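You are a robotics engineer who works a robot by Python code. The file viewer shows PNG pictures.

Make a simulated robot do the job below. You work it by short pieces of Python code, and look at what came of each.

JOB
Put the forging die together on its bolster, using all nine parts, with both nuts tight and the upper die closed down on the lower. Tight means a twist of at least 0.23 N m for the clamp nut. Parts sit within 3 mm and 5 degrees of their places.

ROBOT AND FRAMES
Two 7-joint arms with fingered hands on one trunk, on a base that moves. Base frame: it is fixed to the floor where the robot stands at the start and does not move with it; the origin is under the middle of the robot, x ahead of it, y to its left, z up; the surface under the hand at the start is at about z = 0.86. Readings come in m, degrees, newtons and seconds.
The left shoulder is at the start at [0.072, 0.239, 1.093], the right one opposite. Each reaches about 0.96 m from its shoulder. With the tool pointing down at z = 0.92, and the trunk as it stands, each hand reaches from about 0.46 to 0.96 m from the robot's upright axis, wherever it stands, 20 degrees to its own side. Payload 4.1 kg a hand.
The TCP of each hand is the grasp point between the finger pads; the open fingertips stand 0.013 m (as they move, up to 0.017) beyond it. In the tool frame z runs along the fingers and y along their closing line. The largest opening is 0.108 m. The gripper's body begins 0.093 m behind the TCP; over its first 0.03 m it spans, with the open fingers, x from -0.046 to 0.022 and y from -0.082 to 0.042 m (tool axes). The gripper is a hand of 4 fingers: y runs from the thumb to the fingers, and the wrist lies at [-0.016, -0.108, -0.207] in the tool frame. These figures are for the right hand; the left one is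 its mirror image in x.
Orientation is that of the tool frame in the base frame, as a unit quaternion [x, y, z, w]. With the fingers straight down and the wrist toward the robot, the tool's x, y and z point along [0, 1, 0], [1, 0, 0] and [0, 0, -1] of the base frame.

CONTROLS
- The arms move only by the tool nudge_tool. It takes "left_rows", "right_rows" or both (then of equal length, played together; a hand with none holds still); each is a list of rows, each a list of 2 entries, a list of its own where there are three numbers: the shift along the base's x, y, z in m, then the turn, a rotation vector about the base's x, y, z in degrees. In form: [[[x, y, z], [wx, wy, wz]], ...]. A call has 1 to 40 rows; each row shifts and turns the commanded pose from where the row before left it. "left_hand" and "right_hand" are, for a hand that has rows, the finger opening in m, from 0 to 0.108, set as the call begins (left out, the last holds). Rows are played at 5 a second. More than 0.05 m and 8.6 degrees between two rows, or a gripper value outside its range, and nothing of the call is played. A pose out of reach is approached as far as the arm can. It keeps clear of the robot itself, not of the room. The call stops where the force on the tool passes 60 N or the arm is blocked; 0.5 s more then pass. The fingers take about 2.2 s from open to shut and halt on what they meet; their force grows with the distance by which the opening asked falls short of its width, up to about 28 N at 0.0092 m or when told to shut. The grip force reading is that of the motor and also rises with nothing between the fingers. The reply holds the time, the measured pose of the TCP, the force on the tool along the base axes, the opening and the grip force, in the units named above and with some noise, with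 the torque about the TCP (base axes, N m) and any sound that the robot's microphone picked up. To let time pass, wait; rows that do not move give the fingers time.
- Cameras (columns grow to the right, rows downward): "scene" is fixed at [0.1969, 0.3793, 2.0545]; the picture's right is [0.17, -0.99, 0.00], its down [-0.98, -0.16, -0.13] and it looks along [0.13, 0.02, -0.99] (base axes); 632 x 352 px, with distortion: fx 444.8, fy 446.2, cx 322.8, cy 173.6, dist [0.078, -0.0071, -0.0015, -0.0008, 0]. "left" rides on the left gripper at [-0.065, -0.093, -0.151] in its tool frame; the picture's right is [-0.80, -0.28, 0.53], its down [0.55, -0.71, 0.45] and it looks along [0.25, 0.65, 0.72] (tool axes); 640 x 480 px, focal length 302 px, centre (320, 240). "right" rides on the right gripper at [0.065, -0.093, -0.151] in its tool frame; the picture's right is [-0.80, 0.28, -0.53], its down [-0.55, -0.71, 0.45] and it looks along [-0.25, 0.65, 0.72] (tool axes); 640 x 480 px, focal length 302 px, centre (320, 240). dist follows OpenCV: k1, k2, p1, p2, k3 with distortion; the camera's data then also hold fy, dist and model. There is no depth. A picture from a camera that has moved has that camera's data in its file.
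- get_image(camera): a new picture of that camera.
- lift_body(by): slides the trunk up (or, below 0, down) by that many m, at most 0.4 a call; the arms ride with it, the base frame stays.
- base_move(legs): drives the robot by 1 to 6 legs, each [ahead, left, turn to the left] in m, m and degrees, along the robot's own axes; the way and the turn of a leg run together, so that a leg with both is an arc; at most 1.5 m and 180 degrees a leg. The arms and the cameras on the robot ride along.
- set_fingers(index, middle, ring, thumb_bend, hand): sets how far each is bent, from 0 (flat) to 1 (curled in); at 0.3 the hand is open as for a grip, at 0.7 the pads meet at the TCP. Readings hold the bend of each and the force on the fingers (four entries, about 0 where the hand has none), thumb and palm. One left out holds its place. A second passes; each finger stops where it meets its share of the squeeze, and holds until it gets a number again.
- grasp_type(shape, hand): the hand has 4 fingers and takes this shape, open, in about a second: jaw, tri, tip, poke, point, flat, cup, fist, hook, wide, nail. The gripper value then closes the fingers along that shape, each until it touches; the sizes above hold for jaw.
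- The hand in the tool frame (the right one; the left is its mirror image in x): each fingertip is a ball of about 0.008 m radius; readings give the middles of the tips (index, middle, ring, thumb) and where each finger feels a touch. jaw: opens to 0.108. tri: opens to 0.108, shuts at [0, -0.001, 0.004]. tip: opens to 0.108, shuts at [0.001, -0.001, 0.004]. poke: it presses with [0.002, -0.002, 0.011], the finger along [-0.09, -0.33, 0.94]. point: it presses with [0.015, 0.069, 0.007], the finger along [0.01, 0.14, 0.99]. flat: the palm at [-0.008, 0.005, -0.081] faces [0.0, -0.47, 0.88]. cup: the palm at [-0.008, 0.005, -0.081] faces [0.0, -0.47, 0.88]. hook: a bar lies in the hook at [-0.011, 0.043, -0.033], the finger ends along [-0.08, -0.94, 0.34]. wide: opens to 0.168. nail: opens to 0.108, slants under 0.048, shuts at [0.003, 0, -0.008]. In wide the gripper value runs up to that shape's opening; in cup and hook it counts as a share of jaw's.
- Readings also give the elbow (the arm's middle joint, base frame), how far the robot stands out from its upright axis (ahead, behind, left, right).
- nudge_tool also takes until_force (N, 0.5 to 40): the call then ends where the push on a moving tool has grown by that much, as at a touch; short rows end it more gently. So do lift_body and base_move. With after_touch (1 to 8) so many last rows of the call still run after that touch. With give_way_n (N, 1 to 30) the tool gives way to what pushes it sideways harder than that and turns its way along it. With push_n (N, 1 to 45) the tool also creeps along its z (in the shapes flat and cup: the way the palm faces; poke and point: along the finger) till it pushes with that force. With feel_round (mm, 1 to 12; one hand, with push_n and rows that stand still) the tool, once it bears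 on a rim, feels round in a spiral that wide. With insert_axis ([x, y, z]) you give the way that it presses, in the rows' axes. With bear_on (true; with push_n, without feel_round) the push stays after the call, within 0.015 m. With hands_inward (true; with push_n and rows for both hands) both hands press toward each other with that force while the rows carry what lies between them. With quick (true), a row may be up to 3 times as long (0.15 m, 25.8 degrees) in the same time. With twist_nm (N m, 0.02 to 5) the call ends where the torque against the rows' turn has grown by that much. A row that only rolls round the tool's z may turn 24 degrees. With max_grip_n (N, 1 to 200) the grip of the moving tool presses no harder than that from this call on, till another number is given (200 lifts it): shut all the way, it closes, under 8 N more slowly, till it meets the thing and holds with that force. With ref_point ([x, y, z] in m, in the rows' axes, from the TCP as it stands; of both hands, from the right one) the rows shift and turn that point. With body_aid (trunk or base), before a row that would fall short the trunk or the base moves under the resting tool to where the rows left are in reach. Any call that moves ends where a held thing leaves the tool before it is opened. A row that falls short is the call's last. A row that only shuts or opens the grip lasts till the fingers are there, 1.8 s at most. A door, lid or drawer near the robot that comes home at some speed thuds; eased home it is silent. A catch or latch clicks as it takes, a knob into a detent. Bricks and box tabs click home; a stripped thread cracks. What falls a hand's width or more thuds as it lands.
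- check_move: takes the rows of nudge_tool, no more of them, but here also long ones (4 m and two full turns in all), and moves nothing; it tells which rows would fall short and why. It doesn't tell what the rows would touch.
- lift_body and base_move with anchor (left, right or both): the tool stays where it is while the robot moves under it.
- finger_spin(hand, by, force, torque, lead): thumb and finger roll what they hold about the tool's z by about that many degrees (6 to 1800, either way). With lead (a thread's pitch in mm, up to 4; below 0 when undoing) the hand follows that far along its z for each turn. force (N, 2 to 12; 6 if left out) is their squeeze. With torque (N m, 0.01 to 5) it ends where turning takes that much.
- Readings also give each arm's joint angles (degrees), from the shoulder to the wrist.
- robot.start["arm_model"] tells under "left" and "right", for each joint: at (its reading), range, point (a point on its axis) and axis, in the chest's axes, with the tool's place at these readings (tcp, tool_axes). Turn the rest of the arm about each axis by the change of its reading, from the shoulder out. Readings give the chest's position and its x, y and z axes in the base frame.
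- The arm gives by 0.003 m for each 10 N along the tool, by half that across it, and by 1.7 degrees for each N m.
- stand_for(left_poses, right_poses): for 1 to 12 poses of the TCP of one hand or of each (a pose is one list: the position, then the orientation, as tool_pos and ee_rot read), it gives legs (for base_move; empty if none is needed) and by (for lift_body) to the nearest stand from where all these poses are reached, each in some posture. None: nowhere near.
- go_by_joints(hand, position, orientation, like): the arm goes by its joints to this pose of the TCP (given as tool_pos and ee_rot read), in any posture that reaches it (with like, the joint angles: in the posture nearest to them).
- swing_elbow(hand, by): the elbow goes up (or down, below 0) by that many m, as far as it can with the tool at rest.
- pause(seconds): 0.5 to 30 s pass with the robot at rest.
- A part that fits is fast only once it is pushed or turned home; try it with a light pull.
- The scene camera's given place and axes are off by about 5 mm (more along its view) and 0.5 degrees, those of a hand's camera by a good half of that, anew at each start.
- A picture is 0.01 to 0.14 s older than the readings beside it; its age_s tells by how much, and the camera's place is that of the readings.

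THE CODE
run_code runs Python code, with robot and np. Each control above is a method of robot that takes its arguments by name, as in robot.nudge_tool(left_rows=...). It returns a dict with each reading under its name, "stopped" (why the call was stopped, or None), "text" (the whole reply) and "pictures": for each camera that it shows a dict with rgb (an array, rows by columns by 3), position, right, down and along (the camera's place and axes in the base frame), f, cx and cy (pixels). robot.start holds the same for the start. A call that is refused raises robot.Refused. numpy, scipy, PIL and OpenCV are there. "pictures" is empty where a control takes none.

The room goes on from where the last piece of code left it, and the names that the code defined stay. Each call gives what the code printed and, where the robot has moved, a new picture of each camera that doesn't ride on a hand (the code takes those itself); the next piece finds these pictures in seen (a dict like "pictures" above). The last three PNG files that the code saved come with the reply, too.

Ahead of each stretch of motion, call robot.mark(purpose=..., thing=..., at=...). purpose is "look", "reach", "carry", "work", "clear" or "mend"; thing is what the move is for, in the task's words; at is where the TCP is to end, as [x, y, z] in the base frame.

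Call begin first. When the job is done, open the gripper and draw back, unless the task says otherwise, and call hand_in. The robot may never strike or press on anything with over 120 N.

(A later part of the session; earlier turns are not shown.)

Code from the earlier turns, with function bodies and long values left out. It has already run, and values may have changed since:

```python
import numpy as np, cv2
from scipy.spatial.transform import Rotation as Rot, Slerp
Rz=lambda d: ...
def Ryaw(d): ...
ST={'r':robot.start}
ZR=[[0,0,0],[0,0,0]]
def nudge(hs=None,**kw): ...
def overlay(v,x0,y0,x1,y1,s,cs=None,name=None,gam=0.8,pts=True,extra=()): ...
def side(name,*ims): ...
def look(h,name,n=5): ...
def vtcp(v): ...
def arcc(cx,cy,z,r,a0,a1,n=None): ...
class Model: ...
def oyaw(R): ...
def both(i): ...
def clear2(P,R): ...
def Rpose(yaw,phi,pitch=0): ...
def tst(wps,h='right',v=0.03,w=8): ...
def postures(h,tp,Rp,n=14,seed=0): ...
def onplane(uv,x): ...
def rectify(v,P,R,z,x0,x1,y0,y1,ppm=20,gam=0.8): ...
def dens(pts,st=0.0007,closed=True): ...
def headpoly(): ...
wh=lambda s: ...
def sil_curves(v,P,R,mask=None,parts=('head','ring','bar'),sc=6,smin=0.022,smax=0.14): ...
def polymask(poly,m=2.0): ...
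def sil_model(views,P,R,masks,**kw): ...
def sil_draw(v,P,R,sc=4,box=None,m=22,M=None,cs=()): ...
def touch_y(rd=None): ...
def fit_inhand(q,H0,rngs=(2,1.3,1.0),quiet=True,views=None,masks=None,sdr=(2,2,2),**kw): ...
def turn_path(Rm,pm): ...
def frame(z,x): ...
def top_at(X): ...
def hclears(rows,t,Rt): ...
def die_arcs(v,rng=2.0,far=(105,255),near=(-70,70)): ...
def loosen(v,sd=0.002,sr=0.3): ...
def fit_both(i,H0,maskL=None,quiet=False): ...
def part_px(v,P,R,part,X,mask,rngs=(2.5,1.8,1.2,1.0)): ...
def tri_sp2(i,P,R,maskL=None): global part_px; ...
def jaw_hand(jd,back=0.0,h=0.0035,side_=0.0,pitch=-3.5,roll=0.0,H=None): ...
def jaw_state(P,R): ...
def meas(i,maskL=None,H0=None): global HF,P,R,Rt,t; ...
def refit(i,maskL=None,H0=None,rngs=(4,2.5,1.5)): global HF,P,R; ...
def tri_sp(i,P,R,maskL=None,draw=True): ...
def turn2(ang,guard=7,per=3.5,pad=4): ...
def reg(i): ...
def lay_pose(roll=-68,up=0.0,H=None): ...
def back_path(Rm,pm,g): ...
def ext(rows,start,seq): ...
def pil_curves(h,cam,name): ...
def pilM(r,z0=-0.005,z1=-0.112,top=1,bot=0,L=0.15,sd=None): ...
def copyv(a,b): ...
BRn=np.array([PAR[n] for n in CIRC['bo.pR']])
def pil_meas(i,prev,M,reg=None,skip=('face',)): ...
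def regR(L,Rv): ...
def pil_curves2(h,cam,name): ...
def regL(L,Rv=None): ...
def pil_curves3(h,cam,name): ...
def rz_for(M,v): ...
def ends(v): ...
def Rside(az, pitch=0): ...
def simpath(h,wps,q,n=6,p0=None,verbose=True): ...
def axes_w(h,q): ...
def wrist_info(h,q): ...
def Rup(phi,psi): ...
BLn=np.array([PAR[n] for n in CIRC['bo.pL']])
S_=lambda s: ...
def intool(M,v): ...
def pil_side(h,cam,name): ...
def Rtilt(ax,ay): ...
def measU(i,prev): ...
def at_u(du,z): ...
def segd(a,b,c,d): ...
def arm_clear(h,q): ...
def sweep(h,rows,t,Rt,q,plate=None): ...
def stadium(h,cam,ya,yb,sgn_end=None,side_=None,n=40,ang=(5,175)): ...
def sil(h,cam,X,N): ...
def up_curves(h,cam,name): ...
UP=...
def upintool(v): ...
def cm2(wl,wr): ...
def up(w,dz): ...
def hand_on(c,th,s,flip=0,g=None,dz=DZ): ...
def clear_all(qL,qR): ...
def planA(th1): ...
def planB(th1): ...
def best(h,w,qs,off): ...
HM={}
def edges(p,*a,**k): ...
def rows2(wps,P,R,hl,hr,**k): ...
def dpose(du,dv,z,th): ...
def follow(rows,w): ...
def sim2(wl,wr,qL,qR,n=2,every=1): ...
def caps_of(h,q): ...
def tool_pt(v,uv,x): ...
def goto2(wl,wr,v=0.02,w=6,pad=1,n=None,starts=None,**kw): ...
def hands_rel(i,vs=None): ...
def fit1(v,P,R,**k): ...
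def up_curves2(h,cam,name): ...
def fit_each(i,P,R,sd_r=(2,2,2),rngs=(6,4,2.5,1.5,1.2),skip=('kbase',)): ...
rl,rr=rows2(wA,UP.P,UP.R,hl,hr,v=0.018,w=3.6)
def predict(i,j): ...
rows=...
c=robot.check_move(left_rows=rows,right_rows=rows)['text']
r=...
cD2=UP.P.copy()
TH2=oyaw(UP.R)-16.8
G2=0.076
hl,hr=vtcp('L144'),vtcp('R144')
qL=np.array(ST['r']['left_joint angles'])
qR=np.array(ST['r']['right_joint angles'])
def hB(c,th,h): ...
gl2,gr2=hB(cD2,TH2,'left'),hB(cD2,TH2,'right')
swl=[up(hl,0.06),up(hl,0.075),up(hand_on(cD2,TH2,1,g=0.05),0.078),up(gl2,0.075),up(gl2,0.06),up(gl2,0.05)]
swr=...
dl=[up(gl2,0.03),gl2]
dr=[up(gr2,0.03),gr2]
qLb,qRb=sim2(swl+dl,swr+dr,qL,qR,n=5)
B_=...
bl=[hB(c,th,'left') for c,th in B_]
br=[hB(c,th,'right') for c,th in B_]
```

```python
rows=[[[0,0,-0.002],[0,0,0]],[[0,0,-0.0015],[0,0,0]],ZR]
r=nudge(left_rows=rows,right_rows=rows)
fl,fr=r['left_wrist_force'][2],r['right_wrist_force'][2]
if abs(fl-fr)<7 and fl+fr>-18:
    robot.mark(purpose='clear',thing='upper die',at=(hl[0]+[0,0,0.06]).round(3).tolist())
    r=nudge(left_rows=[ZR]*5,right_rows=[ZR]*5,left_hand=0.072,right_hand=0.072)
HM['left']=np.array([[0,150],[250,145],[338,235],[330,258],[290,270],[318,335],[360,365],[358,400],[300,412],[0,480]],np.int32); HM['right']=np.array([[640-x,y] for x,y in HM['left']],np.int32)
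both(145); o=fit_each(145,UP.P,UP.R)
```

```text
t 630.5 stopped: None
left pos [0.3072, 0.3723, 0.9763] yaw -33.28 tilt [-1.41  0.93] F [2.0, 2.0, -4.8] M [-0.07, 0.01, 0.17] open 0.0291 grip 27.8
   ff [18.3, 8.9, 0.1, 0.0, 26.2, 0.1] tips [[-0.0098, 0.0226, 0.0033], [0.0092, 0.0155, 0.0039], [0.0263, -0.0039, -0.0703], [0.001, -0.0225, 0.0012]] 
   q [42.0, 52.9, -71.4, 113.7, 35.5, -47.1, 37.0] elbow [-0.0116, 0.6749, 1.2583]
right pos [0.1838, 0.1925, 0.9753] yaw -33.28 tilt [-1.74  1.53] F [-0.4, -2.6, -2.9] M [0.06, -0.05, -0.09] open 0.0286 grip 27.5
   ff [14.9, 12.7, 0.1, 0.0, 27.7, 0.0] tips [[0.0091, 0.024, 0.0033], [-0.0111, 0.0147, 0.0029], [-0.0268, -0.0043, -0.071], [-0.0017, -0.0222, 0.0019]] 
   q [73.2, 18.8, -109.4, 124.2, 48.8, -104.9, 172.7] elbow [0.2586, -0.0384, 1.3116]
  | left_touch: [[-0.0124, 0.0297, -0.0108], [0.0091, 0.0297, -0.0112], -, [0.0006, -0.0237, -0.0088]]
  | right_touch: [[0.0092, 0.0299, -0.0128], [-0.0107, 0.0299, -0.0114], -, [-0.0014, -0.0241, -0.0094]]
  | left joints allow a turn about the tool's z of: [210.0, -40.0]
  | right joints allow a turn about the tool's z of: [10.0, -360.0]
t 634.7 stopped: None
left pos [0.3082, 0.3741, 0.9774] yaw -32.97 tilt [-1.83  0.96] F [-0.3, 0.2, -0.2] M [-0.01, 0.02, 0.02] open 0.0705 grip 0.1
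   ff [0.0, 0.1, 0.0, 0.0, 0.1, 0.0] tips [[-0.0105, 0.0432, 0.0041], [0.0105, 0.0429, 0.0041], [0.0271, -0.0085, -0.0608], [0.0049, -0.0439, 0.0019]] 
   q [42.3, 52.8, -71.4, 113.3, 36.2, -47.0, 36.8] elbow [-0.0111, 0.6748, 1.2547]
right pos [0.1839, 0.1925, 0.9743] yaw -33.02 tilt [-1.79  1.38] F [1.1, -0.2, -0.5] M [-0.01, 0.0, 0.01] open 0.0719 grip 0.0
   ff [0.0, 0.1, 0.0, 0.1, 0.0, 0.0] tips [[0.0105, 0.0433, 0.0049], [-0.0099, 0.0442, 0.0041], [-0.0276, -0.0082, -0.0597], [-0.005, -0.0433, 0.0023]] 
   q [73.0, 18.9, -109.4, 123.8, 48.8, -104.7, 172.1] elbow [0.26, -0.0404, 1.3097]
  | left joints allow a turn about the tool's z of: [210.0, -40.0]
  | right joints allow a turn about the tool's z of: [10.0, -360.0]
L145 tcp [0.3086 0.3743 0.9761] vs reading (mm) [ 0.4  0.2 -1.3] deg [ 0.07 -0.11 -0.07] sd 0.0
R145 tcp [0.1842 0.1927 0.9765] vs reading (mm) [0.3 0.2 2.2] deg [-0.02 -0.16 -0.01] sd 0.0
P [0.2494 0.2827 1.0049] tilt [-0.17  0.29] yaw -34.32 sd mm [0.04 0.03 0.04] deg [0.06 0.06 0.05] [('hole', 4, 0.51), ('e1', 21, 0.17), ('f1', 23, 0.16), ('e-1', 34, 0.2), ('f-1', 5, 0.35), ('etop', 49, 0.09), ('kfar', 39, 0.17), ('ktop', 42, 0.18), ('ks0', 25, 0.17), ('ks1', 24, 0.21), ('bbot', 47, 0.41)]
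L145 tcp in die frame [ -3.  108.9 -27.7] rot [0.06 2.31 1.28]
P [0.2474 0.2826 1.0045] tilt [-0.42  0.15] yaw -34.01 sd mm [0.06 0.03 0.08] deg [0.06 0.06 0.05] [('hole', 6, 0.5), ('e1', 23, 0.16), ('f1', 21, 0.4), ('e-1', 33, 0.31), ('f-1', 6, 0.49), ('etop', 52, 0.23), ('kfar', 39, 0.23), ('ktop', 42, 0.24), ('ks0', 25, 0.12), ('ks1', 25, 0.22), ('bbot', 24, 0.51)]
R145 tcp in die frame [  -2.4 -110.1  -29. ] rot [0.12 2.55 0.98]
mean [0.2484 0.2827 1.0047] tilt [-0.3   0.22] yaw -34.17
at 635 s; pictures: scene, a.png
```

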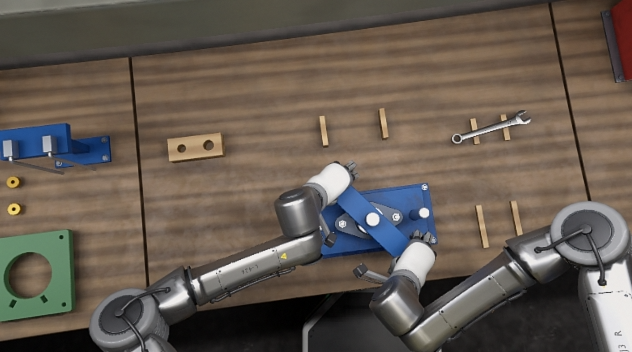

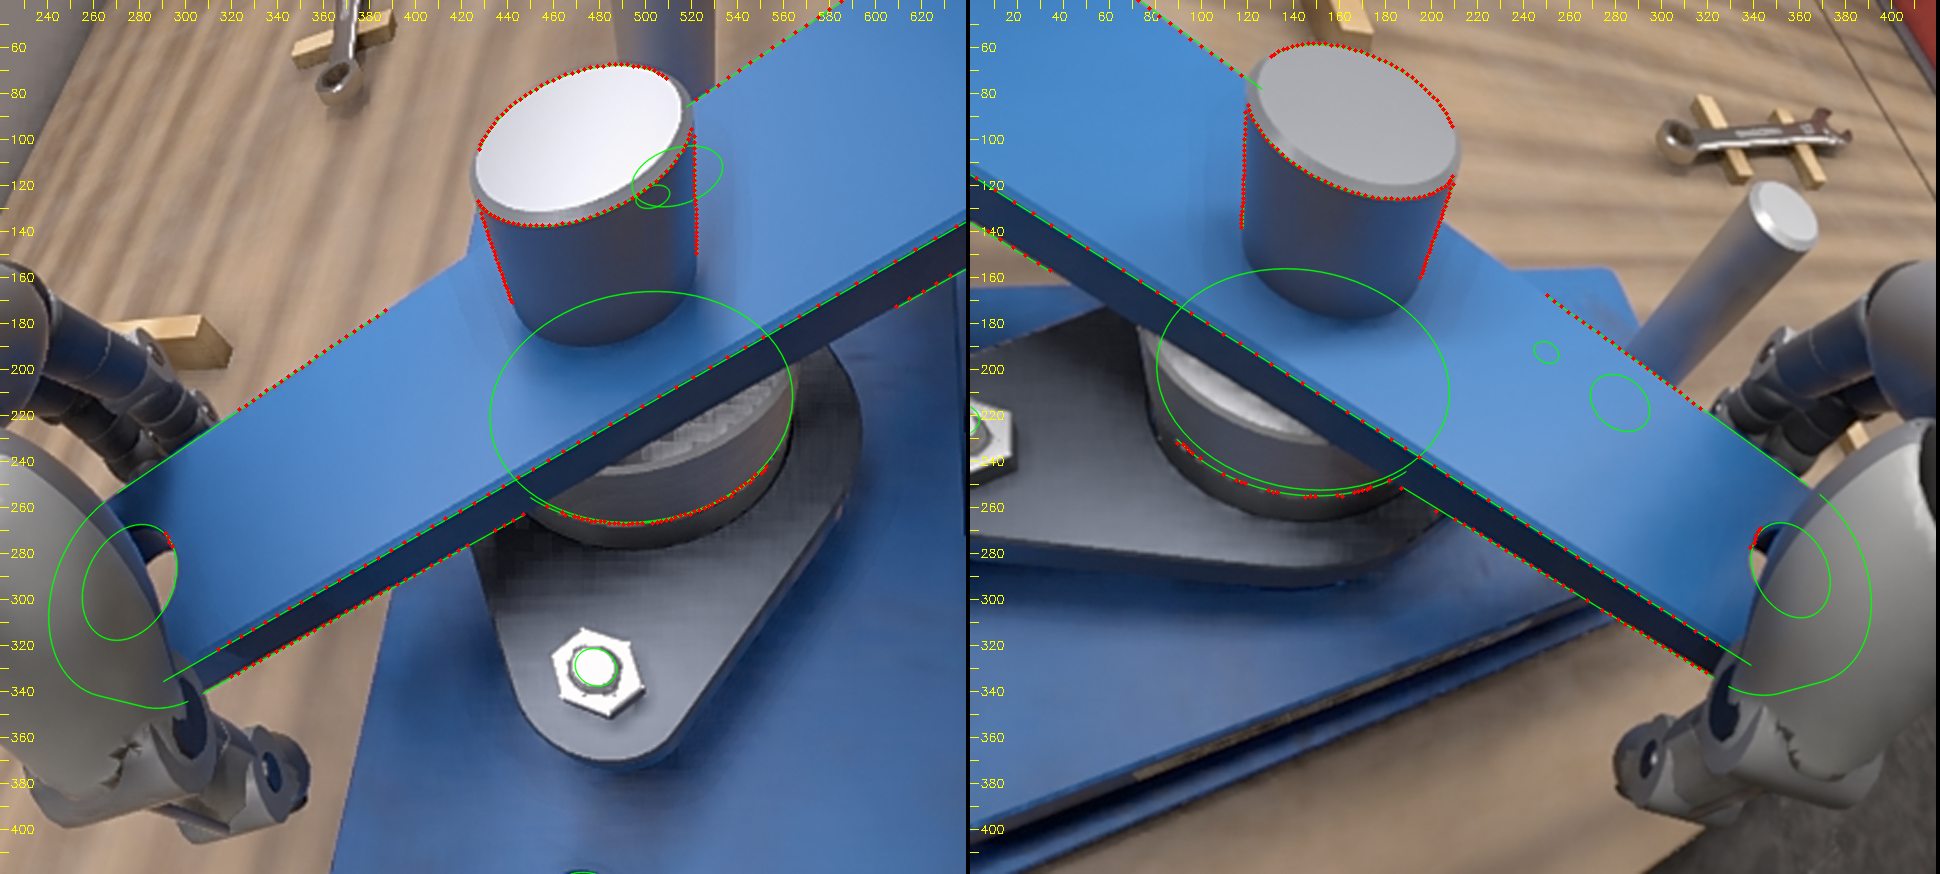

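```python
def rows_pair(wl,wr,sl0,sr0,v=0.03,w=7.0,smooth=0.25):
    W=[[sl0]+list(wl),[sr0]+list(wr)]; m=len(wl)
    L=[max(max(np.linalg.norm(X[i+1][0]-X[i][0])/v,np.degrees(Rot.from_matrix(X[i+1][1]@X[i][1].T).magnitude())/w) for X in W) for i in range(m)]
    s=np.r_[0,np.cumsum(L)]; N=400; ss=np.linspace(0,s[-1],N); n=int(np.ceil(s[-1]*1.15)); tt=np.linspace(0,1,n+1); a=0.12
    sk=np.clip(np.where(tt<a,tt**2/(2*a),np.where(tt>1-a,1-a-(1-tt)**2/(2*a),tt-a/2))/(1-a)*s[-1],0,s[-1]); out=[]
    for X in W:
        Pd=np.array([np.interp(ss,s,np.array([x[0] for x in X])[:,k]) for k in range(3)]).T; k=max(1,int(N*smooth*2*min(L)/s[-1]))
        e=np.vstack([2*Pd[0]-Pd[k:0:-1],Pd,2*Pd[-1]-Pd[-2:-k-2:-1]]); Pd=np.array([np.convolve(e[:,j],np.ones(2*k+1)/(2*k+1),'valid') for j in range(3)]).T
        Pk=np.array([np.interp(sk,ss,Pd[:,j]) for j in range(3)]).T; Rk=Slerp(s,Rot.from_matrix(np.array([x[1] for x in X])))(sk)
        out.append([[(Pk[i+1]-Pk[i]).tolist(),np.degrees((Rk[i+1]*Rk[i].inv()).as_rotvec()).tolist()] for i in range(n)])
    return out
cD2=UP.P.copy(); TH2=oyaw(UP.R)-16.8; UPD=(UP.P.copy(),UP.R.copy()); gl2,gr2=hB(cD2,TH2,'left'),hB(cD2,TH2,'right')
hl,hr=vtcp('L145'),vtcp('R145')
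swl=[up(hl,0.065),up(hand_on(cD2,TH2,1),0.075),up(hand_on(cD2,TH2,1,g=0.05),0.075),up(hand_on(cD2,TH2,-1,g=0.04),0.075),up(gl2,0.068),up(gl2,0.055)]
swr=[up(hr,0.065),(np.array([0.215,0.125,1.072]),Ryaw(0)),(np.array([0.30,0.11,1.08]),Ryaw(45)),(np.array([0.35,0.19,1.08]),Ryaw(90)),(np.array([0.335,0.295,1.075]),Ryaw(130)),up(gr2,0.068)]
rl,rr=rows_pair(swl,swr,hl,hr,v=0.022,w=7.2); print(len(rl),max(np.linalg.norm(x[1]) for x in rr))
c=robot.check_move(left_rows=rl,right_rows=rr)['text']; print(c)
qL=np.array(ST['r']['left_joint angles']); qR=np.array(ST['r']['right_joint angles'])
sim2(follow(rl,hl),follow(rr,hr),qL,qR,every=3)
if 'every row' in c:
    robot.mark(purpose='reach',thing='upper die',at=gl2[0].round(3).tolist())
    r=nudge(left_rows=rl+[ZR],right_rows=rr+[ZR])
    print(clear_all(np.array(r['left_joint angles']),np.array(r['right_joint angles'])))
    both(146); UP.shape.update(left=-1,right=1)
    side('b.png',UP.draw('L146',0,0,640,480,1.5,['d3.far','st.L','st.R','bo.pL','bo.pR']),UP.draw('R146',0,0,640,480,1.5,['d3.far','st.L','st.R','bo.pL','bo.pR']))
```

```text
34 6.921559229296369
every row is in reach
left fingertips at the last pose, as now bent (base frame): [[0.232, 0.187, 1.029], [0.244, 0.204, 1.029], [0.211, 0.246, 1.093], [0.169, 0.249, 1.031]]
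right fingertips at the last pose, as now bent (base frame): [[0.252, 0.361, 1.043], [0.263, 0.377, 1.043], [0.316, 0.363, 1.107], [0.333, 0.324, 1.044]]
L [ 43  53 -71 113  37 -47  36] 0 [-0.01  0.68  1.26] R [  73   19 -109  123   49 -105  172] 0 [ 0.26 -0.04  1.31] ((0.025, 'Rfing', 1), (0.041, 'cam', 'cam'))
L [ 45  56 -70 117  40 -49  37] 0 [-0.    0.68  1.28] R [  76   20 -105  128   53 -108  172] 0 [ 0.27 -0.04  1.33] ((0.033, 'Rfing', 1), (0.041, 'cam', 'cam'))
L [ 47  58 -69 120  43 -51  37] 0 [-0.    0.69  1.3 ] R [  81   28 -109  137   46 -104  162] 0 [ 0.28 -0.08  1.38] ((0.029, 'Rfing', 1), (0.08, 'cam', 'cam'))
L [ 47  58 -69 121  42 -50  37] 0 [-0.    0.69  1.3 ] R [  85   39 -119  142   27  -91  144] 0 [ 0.28 -0.15  1.43] ((0.032, 'Rfing', 1), (0.14, 'cam', 'cam'))
L [ 46  57 -69 124  39 -53  41] 0 [-0.    0.69  1.29] R [  88   49 -125  138   14  -69  124] 0 [ 0.26 -0.21  1.46] ((0.028, 'Rfing', 1), (0.15, 'fing', 'fing'))
L [ 46  54 -69 127  35 -57  44] 0 [0.   0.68 1.28] R [  91   56 -128  130    8  -43  107] 0 [ 0.25 -0.24  1.49] ((0.037, 'Rfing', 1), (0.112, 'fing', 'fing'))
L [ 45  51 -70 130  31 -62  48] 0 [0.01 0.67 1.26] R [  95   53 -129  118    6  -19   95] 0 [ 0.25 -0.22  1.51] ((0.042, 'Rfing', 1), (0.054, 'fing', 'fing'))
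L [ 44  47 -72 133  26 -67  52] 0 [0.02 0.65 1.24] R [  97   46 -130  104    5    3   85] 0 [ 0.27 -0.17  1.51] ((0.05, 'Lfing', 1), (0.033, 'fing', 'fing'))
L [ 43  44 -74 134  23 -71  54] 0 [0.02 0.63 1.23] R [  98   37 -130   90    3   23   77] 0 [ 0.28 -0.11  1.5 ] ((0.038, 'Lfing', 1), (0.054, 'hand', 'fing'))
L [ 43  41 -75 134  21 -73  55] 0 [0.02 0.62 1.21] R [  98   25 -129   75    1   41   69] 0 [ 0.28 -0.04  1.48] ((0.033, 'Lfing', 1), (0.064, 'hand', 'hand'))
L [ 42  41 -76 134  19 -73  55] 0 [0.02 0.62 1.21] R [  96   15 -130   65   -1   51   63] 0 [0.27 0.02 1.45] ((0.031, 'Lfing', 1), (0.069, 'hand', 'hand'))
L [ 41  41 -76 133  19 -72  55] 0 [0.02 0.62 1.2 ] R [  96   12 -130   61   -1   54   61] 0 [0.26 0.05 1.44] ((0.03, 'Lfing', 1), (0.069, 'hand', 'cam'))
t 642.1 stopped: None
left pos [0.2034, 0.2204, 1.035] yaw -34.21 tilt [0. 0.] F [0.1, -0.1, -0.2] M [-0.02, 0.01, 0.03] open 0.0706 grip 0.0
   ff [0.0, 0.1, 0.0, 0.1, 0.0, 0.0] tips [[-0.0105, 0.0432, 0.0041], [0.0105, 0.0429, 0.0041], [0.0271, -0.0085, -0.0608], [0.0049, -0.0439, 0.0019]] 
   q [41.2, 39.8, -76.5, 133.1, 18.1, -73.1, 55.2] elbow [0.021, 0.6154, 1.2017]
right pos [0.2952, 0.3445, 1.0472] yaw 145.54 tilt [ 0.31 -0.1 ] F [-0.1, 0.0, -0.2] M [-0.04, -0.01, 0.01] open 0.0719 grip 0.1
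   ff [0.0, 0.1, 0.0, 0.0, 0.0, 0.0] tips [[0.0105, 0.0433, 0.0049], [-0.0099, 0.0442, 0.0041], [-0.0276, -0.0082, -0.0597], [-0.005, -0.0433, 0.0023]] 
   q [94.3, 13.0, -126.4, 61.4, -6.6, 53.9, 63.6] elbow [0.2622, 0.0365, 1.437]
  | left joints allow a turn about the tool's z of: [100.0, -50.0]
  | right joints allow a turn about the tool's z of: [70.0, -120.0]
((0.029, 'Lfing', 1), (0.07, 'hand', 'cam'))
L146 tcp [0.2046 0.2212 1.0343] vs reading (mm) [ 1.2  0.8 -0.7] deg [ 0.25 -0.02 -0.02] sd 0.0
R146 tcp [0.2951 0.3463 1.049 ] vs reading (mm) [-0.1  1.8  1.8] deg [-0.03  0.15 -0.07] sd 0.0
at 642 s; pictures: scene, b.png
```

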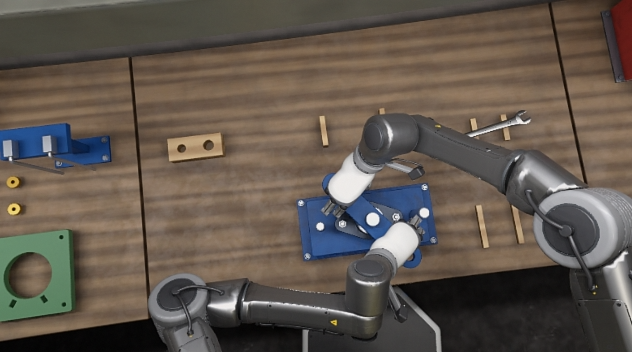

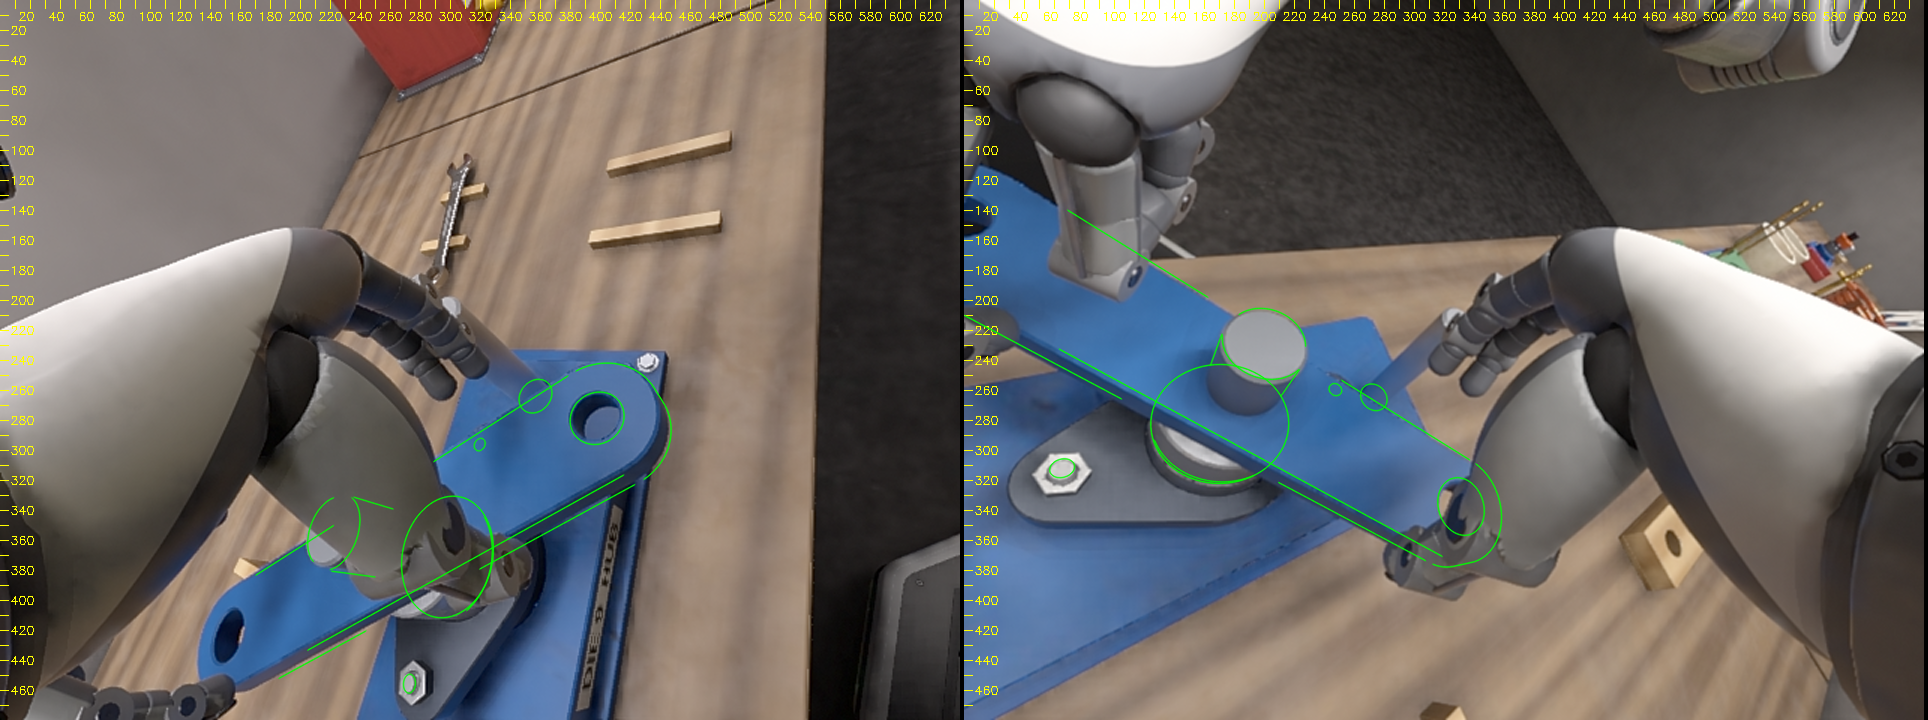

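```python
r=goto2([up(gl2,0.022)],[up(gr2,0.022)],v=0.013,pad=0)
r=goto2([gl2],[gr2],v=0.005,pad=0,until_force=6)
print(clear_all(np.array(r['left_joint angles']),np.array(r['right_joint angles'])))
both(147); look('scene','S147',8)
def fit_each(i,P,R,sd_r=(2,2,2),rngs=(6,4,2.5,1.5,1.2),skipL=('kbase','kfar','ktop','ks0','ks1','bbot'),skipR=('kbase',),sd_p=(0.003,)*3):
    o=[]; ims=[]
    for v,box,sk in ((f'L{i}',(120,140,540,480),skipL),(f'R{i}',(0,60,420,400),skipR)):
        o.append(fit1(v,P,R,sd_p=sd_p,sd_r=sd_r,rngs=rngs,skip=sk)); ims.append(UP.draw(v,*box,2.3,cs=('d3.far','st.L','st.R','bo.pL','bo.pR')))
    side('a.png',*ims); UP.P=(o[0][0]+o[1][0])/2; UP.R=Rot.from_matrix([o[0][1],o[1][1]]).mean().as_matrix(); print('mean',UP.P,'tilt',np.degrees(UP.R[:2,2]).round(2),'yaw %.2f'%oyaw(UP.R)); return o
o=fit_each(147,*UPD,sd_r=(0.3,0.3,0.5))
```

```text
t 643.6 stopped: None
left pos [0.2018, 0.2188, 1.0032] yaw -34.21 tilt [0. 0.] F [0.9, 0.6, -0.1] M [-0.01, 0.01, -0.02] open 0.0706 grip 0.0
   ff [0.0, 0.1, 0.1, 0.0, 0.1, 0.0] tips [[-0.0105, 0.0432, 0.0041], [0.0105, 0.0429, 0.0041], [0.0271, -0.0085, -0.0608], [0.0049, -0.0439, 0.0019]] 
   q [38.4, 39.0, -78.0, 129.6, 14.6, -69.9, 54.4] elbow [0.0051, 0.6114, 1.1873]
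right pos [0.292, 0.3448, 1.0033] yaw 145.95 tilt [-0.2  -0.11] F [-0.3, 1.0, 1.0] M [0.03, 0.0, 0.02] open 0.0719 grip 0.0
   ff [0.0, 0.0, 0.0, 0.1, 0.0, 0.1] tips [[0.0105, 0.0433, 0.0049], [-0.0099, 0.0442, 0.0041], [-0.0276, -0.0082, -0.0597], [-0.005, -0.0433, 0.0023]] 
   q [88.4, 10.6, -125.2, 55.6, -10.0, 54.8, 62.8] elbow [0.2559, 0.0401, 1.3911]
  | left joints allow a turn about the tool's z of: [110.0, -60.0]
  | right joints allow a turn about the tool's z of: [80.0, -50.0]
left miss mm [-2.  -1.3 -1.5]
right miss mm [-0.1  1.  -1. ]
t 645.3 stopped: None
left pos [0.2062, 0.2203, 0.9829] yaw -34.20 tilt [-0.14 -0.46] F [0.1, 0.8, 0.4] M [0.02, 0.02, -0.01] open 0.0706 grip 0.0
   ff [0.0, 0.1, 0.0, 0.1, 0.1, 0.0] tips [[-0.0105, 0.0432, 0.0041], [0.0105, 0.0429, 0.0041], [0.0271, -0.0085, -0.0608], [0.0049, -0.0439, 0.0019]] 
   q [37.0, 38.9, -78.1, 127.0, 13.5, -66.9, 53.7] elbow [0.0001, 0.6092, 1.1761]
right pos [0.2908, 0.3442, 0.9827] yaw 145.95 tilt [-0.2  -0.11] F [0.1, 0.1, 0.1] M [0.01, 0.0, 0.03] open 0.0719 grip 0.1
   ff [0.0, 0.0, 0.1, 0.1, 0.1, 0.0] tips [[0.0105, 0.0433, 0.0049], [-0.0099, 0.0442, 0.0041], [-0.0276, -0.0082, -0.0597], [-0.005, -0.0433, 0.0023]] 
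   q [85.2, 9.8, -123.0, 52.5, -13.7, 55.7, 63.6] elbow [0.2525, 0.0356, 1.3651]
  | left joints allow a turn about the tool's z of: [60.0, -80.0]
  | right joints allow a turn about the tool's z of: [70.0, -40.0]
left miss mm [ 1.4 -0.3  0.3]
right miss mm [-1.2  0.6  0.4]
((0.013, 'Rfing', 0), (0.06, 'hand', 'cam'))
L147 tcp [0.2044 0.2211 0.9832] vs reading (mm) [-1.8  0.8  0.3] deg [ 0.12 -0.14  0.07] sd 0.0
R147 tcp [0.2926 0.3461 0.9835] vs reading (mm) [1.8 1.9 0.8] deg [ 0.1  -0.04 -0.06] sd 0.0
P [0.2493 0.2816 1.0043] tilt [-0.35  0.26] yaw -34.15 sd mm [0.13 0.01 0.25] deg [0.13 0.17 0.08] [('hole', 60, 0.46), ('e1', 5, 0.18), ('e-1', 19, 0.15), ('f-1', 4, 0.14), ('etop', 13, 0.09), ('end', 38, 0.3)]
L147 tcp in die frame [ -2.3 -75.1 -21.3] rot [-0.27  0.24  0.01]
P [0.25   0.2833 1.0061] tilt [ 0.38 -0.28] yaw -34.20 sd mm [0.06 0.04 0.09] deg [0.08 0.07 0.06] [('e1', 22, 0.28), ('f1', 21, 0.2), ('e-1', 4, 0.18), ('f-1', 13, 0.25), ('etop', 37, 0.17), ('kfar', 38, 0.42), ('ktop', 42, 0.31), ('ks0', 25, 0.15), ('ks1', 19, 0.29), ('bbot', 55, 0.28)]
R147 tcp in die frame [ -0.1  74.4 -23.1] rot [-0.12 -0.34  0.09]
mean [0.2496 0.2825 1.0052] tilt [ 0.01 -0.01] yaw -34.17
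at 645 s; pictures: scene, a.png
```

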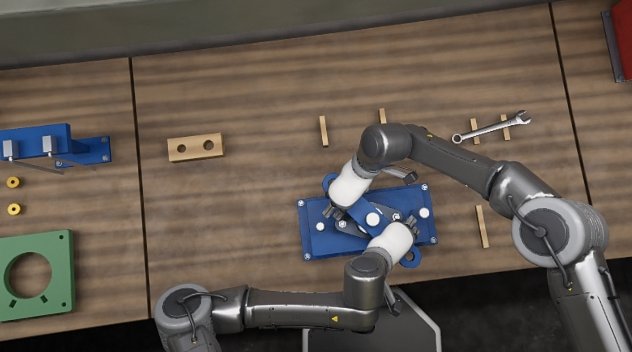

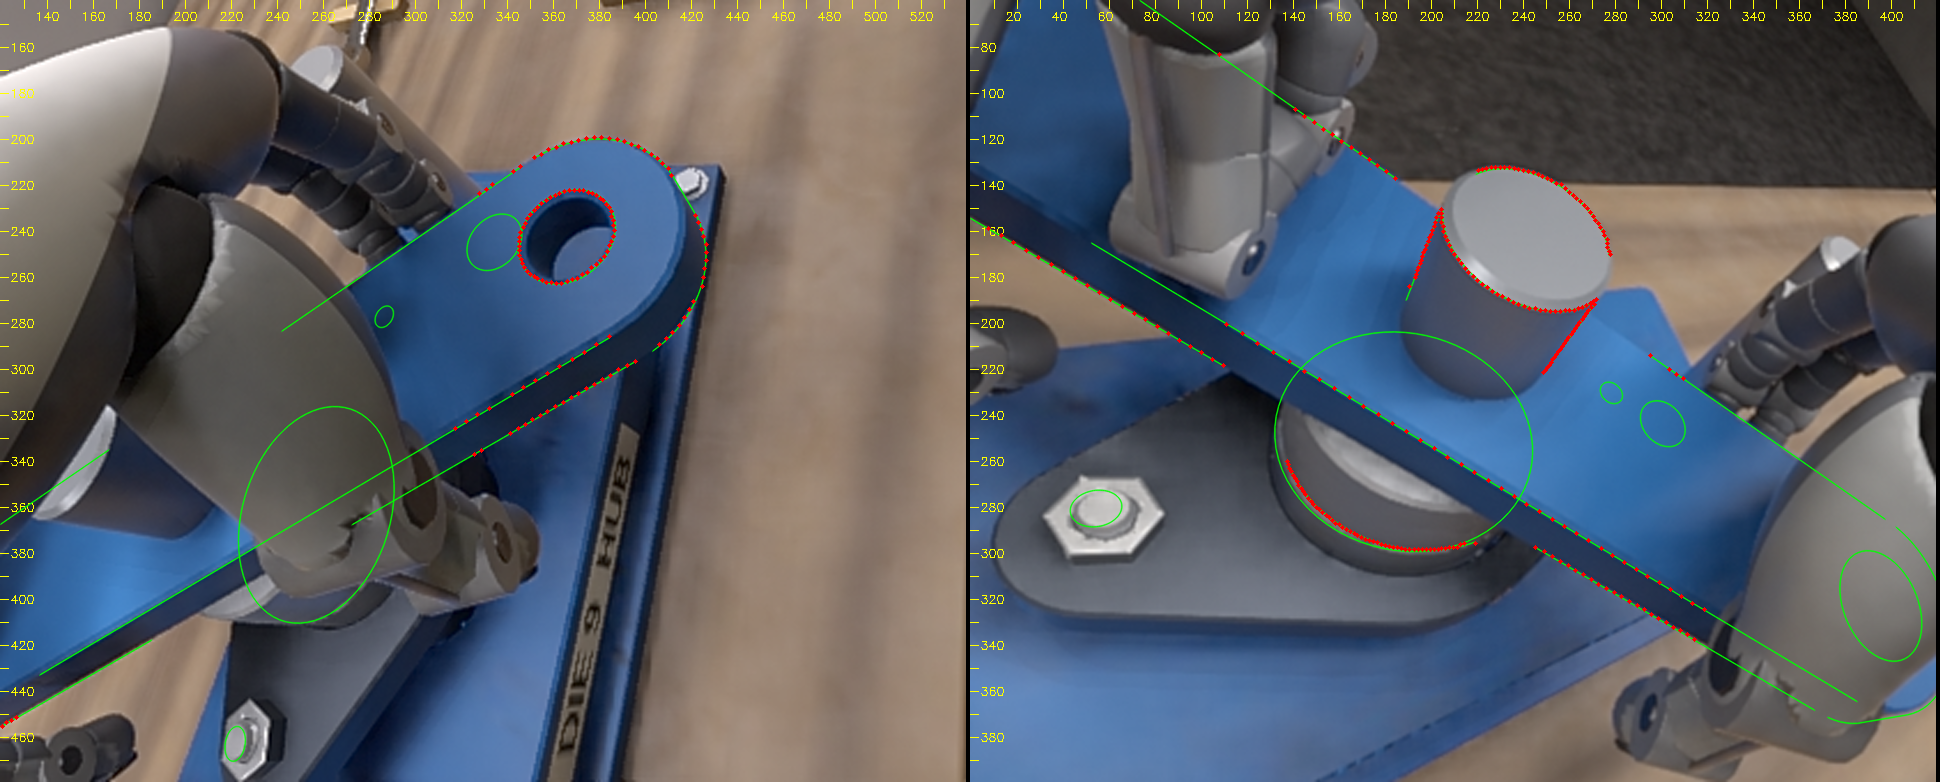

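```python
d=UP.R@np.array([0.002,0.001,0.0005])
r=nudge(left_rows=[ZR]*7,right_rows=[[d.tolist(),[0,0,0]]]+[ZR]*6,left_hand=0.0,right_hand=0.0,max_grip_n=200)
HM['left']=np.array([[0,150],[250,145],[322,222],[315,236],[285,255],[308,315],[348,322],[350,365],[300,385],[0,480]],np.int32); HM['right']=np.array([[640-x,y] for x,y in HM['left']],np.int32)
both(148); o=fit_each(148,*UPD,sd_r=(0.5,0.5,0.5))
```

```text
t 647.1 stopped: None
left pos [0.2048, 0.2219, 0.9802] yaw -34.21 tilt [-0.51 -0.27] F [-3.6, -0.1, -2.9] M [0.08, 0.14, 0.1] open 0.0403 grip 28.0
   ff [12.5, 9.6, 0.0, 0.0, 22.5, 0.0] tips [[-0.0094, 0.0282, 0.0036], [0.0098, 0.023, 0.003], [0.0269, -0.007, -0.063], [0.0019, -0.025, 0.0029]] 
   q [36.9, 38.8, -78.3, 126.8, 13.6, -66.9, 53.7] elbow [-0.0033, 0.6079, 1.1746]
right pos [0.2939, 0.3426, 0.9786] yaw 146.05 tilt [ 0.05 -0.1 ] F [1.2, -0.5, -2.8] M [-0.14, -0.16, 0.03] open 0.0406 grip 27.8
   ff [11.9, 10.3, 0.1, 0.0, 20.7, 0.0] tips [[0.0085, 0.0285, 0.0026], [-0.0103, 0.023, 0.003], [-0.0269, -0.0083, -0.0626], [-0.0007, -0.0246, 0.002]] 
   q [85.2, 9.8, -123.2, 52.1, -13.8, 55.9, 63.5] elbow [0.2537, 0.0406, 1.3662]
  | left_touch: [[-0.0095, 0.0304, -0.0081], [0.0099, 0.028, -0.0073], -, [0.002, -0.0248, -0.0076]]
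  | right_touch: [[0.0099, 0.0308, -0.0084], [-0.0105, 0.0294, -0.0067], -, [-0.0007, -0.0237, -0.0081]]
  | left joints allow a turn about the tool's z of: [60.0, -80.0]
  | right joints allow a turn about the tool's z of: [80.0, -40.0]
L148 tcp [0.2047 0.2218 0.9797] vs reading (mm) [-0.1 -0.1 -0.5] deg [ 0.02 -0.07 -0.06] sd 0.0
R148 tcp [0.2963 0.3449 0.9799] vs reading (mm) [2.4 2.3 1.3] deg [-0.08  0.1  -0.03] sd 0.0
P [0.2488 0.2821 1.0042] tilt [-0.25  0.2 ] yaw -33.54 sd mm [0.33 0.18 0.73] deg [0.28 0.22 0.16] [('hole', 55, 0.46), ('e1', 7, 0.33), ('e-1', 14, 0.15), ('f-1', 10, 0.69), ('etop', 12, 0.22), ('end', 39, 0.31)]
L148 tcp in die frame [ -3.5 -74.6 -24.2] rot [-0.42  0.54 -0.72]
P [0.2512 0.2824 1.0044] tilt [ 0.5  -0.31] yaw -33.81 sd mm [0.06 0.04 0.09] deg [0.08 0.07 0.06] [('e1', 13, 0.25), ('f1', 12, 0.32), ('e-1', 4, 0.15), ('f-1', 13, 0.47), ('etop', 40, 0.11), ('kfar', 37, 0.25), ('ktop', 42, 0.26), ('ks0', 25, 0.2), ('ks1', 22, 0.22), ('bbot', 52, 0.31)]
R148 tcp in die frame [  2.6  75.1 -25.2] rot [-0.15 -0.65 -0.18]
mean [0.25   0.2823 1.0043] tilt [ 0.12 -0.05] yaw -33.67
at 647 s; pictures: scene, a.png
```

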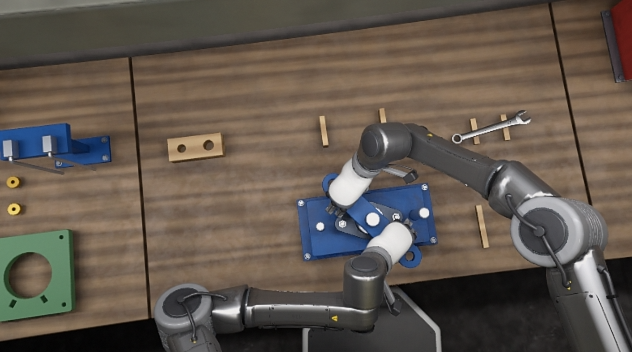

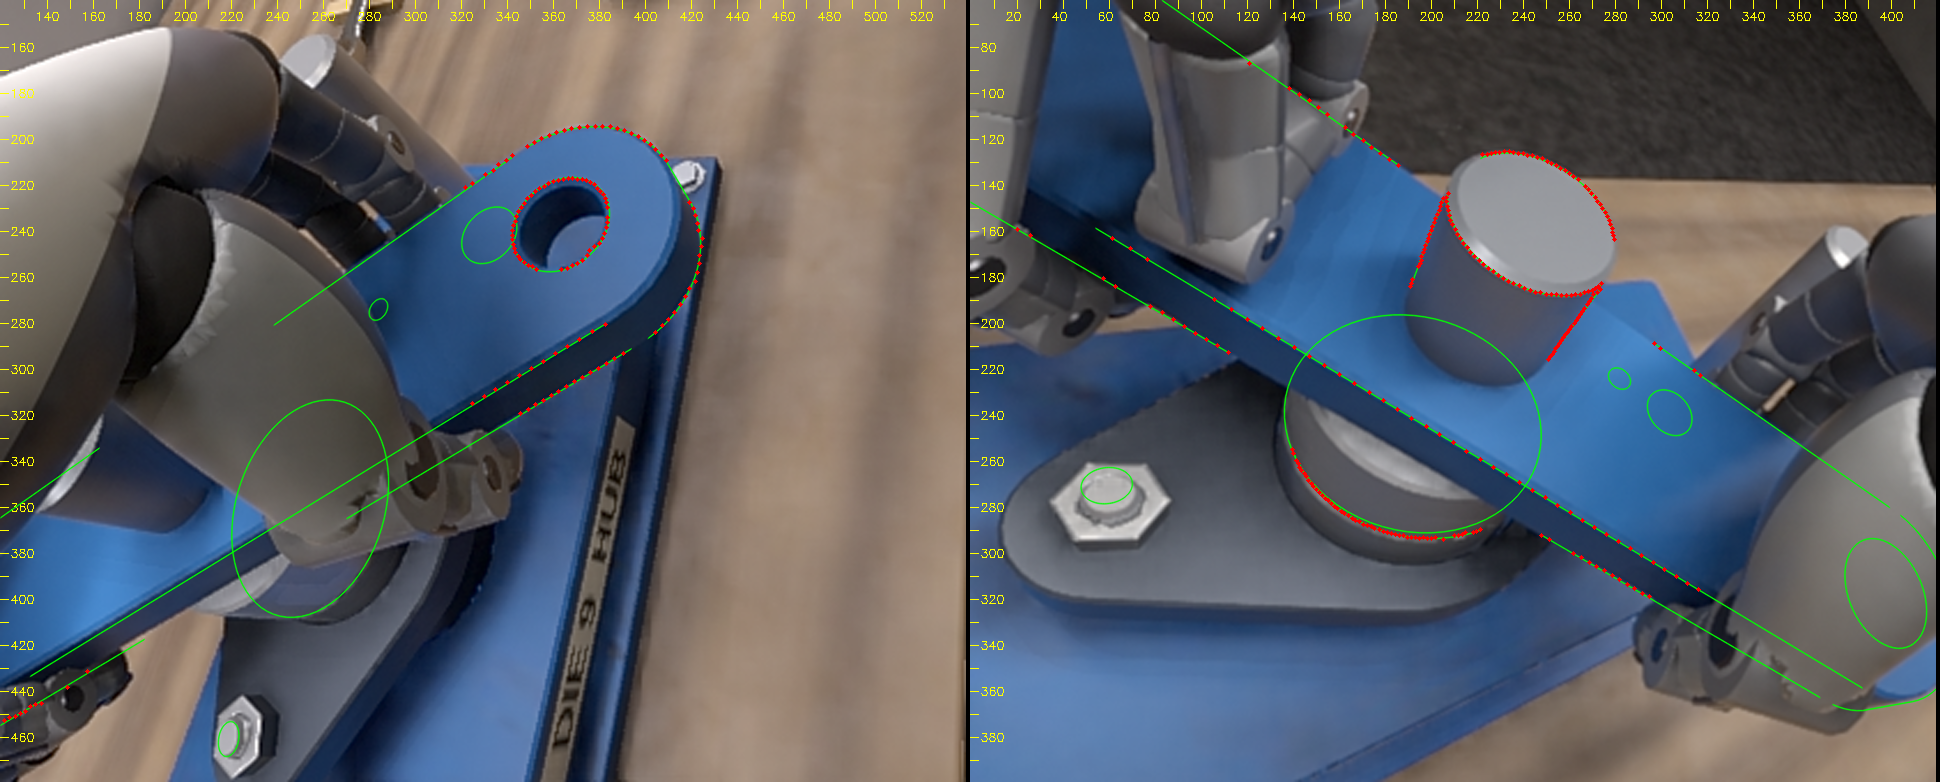

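```python
HMk=dict(HM); HM.clear()
def pil_top(h,cam,name):
    a=np.degrees(np.arctan2(cam[1],cam[0])); r_=h['r']
    if name=='scene': return [('top',arcc(0,0,-0.0008,h['rs'],0,360),-1)]
    return [c for c in pil_curves(dict(h,top=0,bot=0),cam,name)]+[('far',arcc(0,0,-0.001,r_-0.001,a+110,a+250),0),('rim',arcc(0,0,-0.002,r_,a-60,a+60),-1)]
PB_=Model(pil_top,dict(r=0.0124,rs=0.0112,z0=-0.005,z1=-0.1,ch=0.002,L=0.15),{'r':0.0003,'rs':0.001})
PB_.fit(['R135','S132'],np.r_[BRn[:2],1.0227],np.eye(3),sd_p=(0.002,0.002,0.001),sd_r=(1,1,0.01),rngs=(2,1.5,1),fit_shape=True); print('big top - bore',((PB_.P-BRn[:3])*1000).round(1))
a=PB_.draw('R135',170,30,280,190,5)
PS_=Model(pil_top,dict(r=0.0099,rs=0.0088,z0=-0.005,z1=-0.1,ch=0.002,L=0.15),{'r':0.0003,'rs':0.001})
for v in ('S139','S147'):
    PS_.fit([v],np.r_[BLn[:2],1.0227],np.eye(3),sd_p=(0.002,0.002,0.0002),sd_r=(.01,.01,0.01),rngs=(1.5,1),fit_shape=True); print('small top - bore',((PS_.P-BLn[:3])*1000).round(1))
    PB_.fit([v],np.r_[BRn[:2],1.0227],np.eye(3),sd_p=(0.002,0.002,0.0002),sd_r=(.01,.01,0.01),rngs=(1.5,1),fit_shape=True); print('big top - bore',((PB_.P-BRn[:3])*1000).round(1))
side('a.png',a,PS_.draw('S147',305,212,335,240,16,['bo.pL'],gam=1),PB_.draw('S147',405,198,438,228,16,['bo.pR'],gam=1))
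HM.update(HMk)
```

```text
P [0.2837 0.167  1.0223] tilt [ 0.24 -1.5 ] yaw 0.00 sd mm [0.09 0.28 0.17] deg [0.34 0.09 0.01] [('s0', 39, 0.39), ('s1', 36, 0.34), ('far', 31, 0.23), ('rim', 29, 0.11), ('top', 60, 0.12)]
{'r': np.float64(12.58), 'rs': np.float64(11.32), 'z0': -5.0, 'z1': -100.0, 'ch': 2.0, 'L': 150.0}
big top - bore [ -0.1   0.2 117.8]
P [0.2144 0.3962 1.0227] tilt [0. 0.] yaw 0.00 sd mm [0.31 0.31 0.2 ] deg [0.01 0.01 0.01] [('top', 60, 0.1)]
{'r': np.float64(9.9), 'rs': np.float64(8.84), 'z0': -5.0, 'z1': -100.0, 'ch': 2.0, 'L': 150.0}
small top - bore [ -0.2  -0.1 118.2]
P [0.2835 0.1669 1.0227] tilt [-0. -0.] yaw 0.00 sd mm [0.29 0.32 0.2 ] deg [0.01 0.01 0.01] [('top', 60, 0.14)]
{'r': np.float64(12.58), 'rs': np.float64(11.02), 'z0': -5.0, 'z1': -100.0, 'ch': 2.0, 'L': 150.0}
big top - bore [ -0.3   0.1 118.2]
P [0.2144 0.3961 1.0227] tilt [0. 0.] yaw 0.00 sd mm [0.31 0.31 0.2 ] deg [0.01 0.01 0.01] [('top', 60, 0.1)]
{'r': np.float64(9.9), 'rs': np.float64(8.86), 'z0': -5.0, 'z1': -100.0, 'ch': 2.0, 'L': 150.0}
small top - bore [ -0.2  -0.2 118.2]
P [0.2838 0.1668 1.0227] tilt [ 0. -0.] yaw 0.00 sd mm [0.31 0.32 0.2 ] deg [0.01 0.01 0.01] [('top', 60, 0.1)]
{'r': np.float64(12.58), 'rs': np.float64(11.02), 'z0': -5.0, 'z1': -100.0, 'ch': 2.0, 'L': 150.0}
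big top - bore [ -0.    0.  118.2]
at 647 s; pictures: a.png
```

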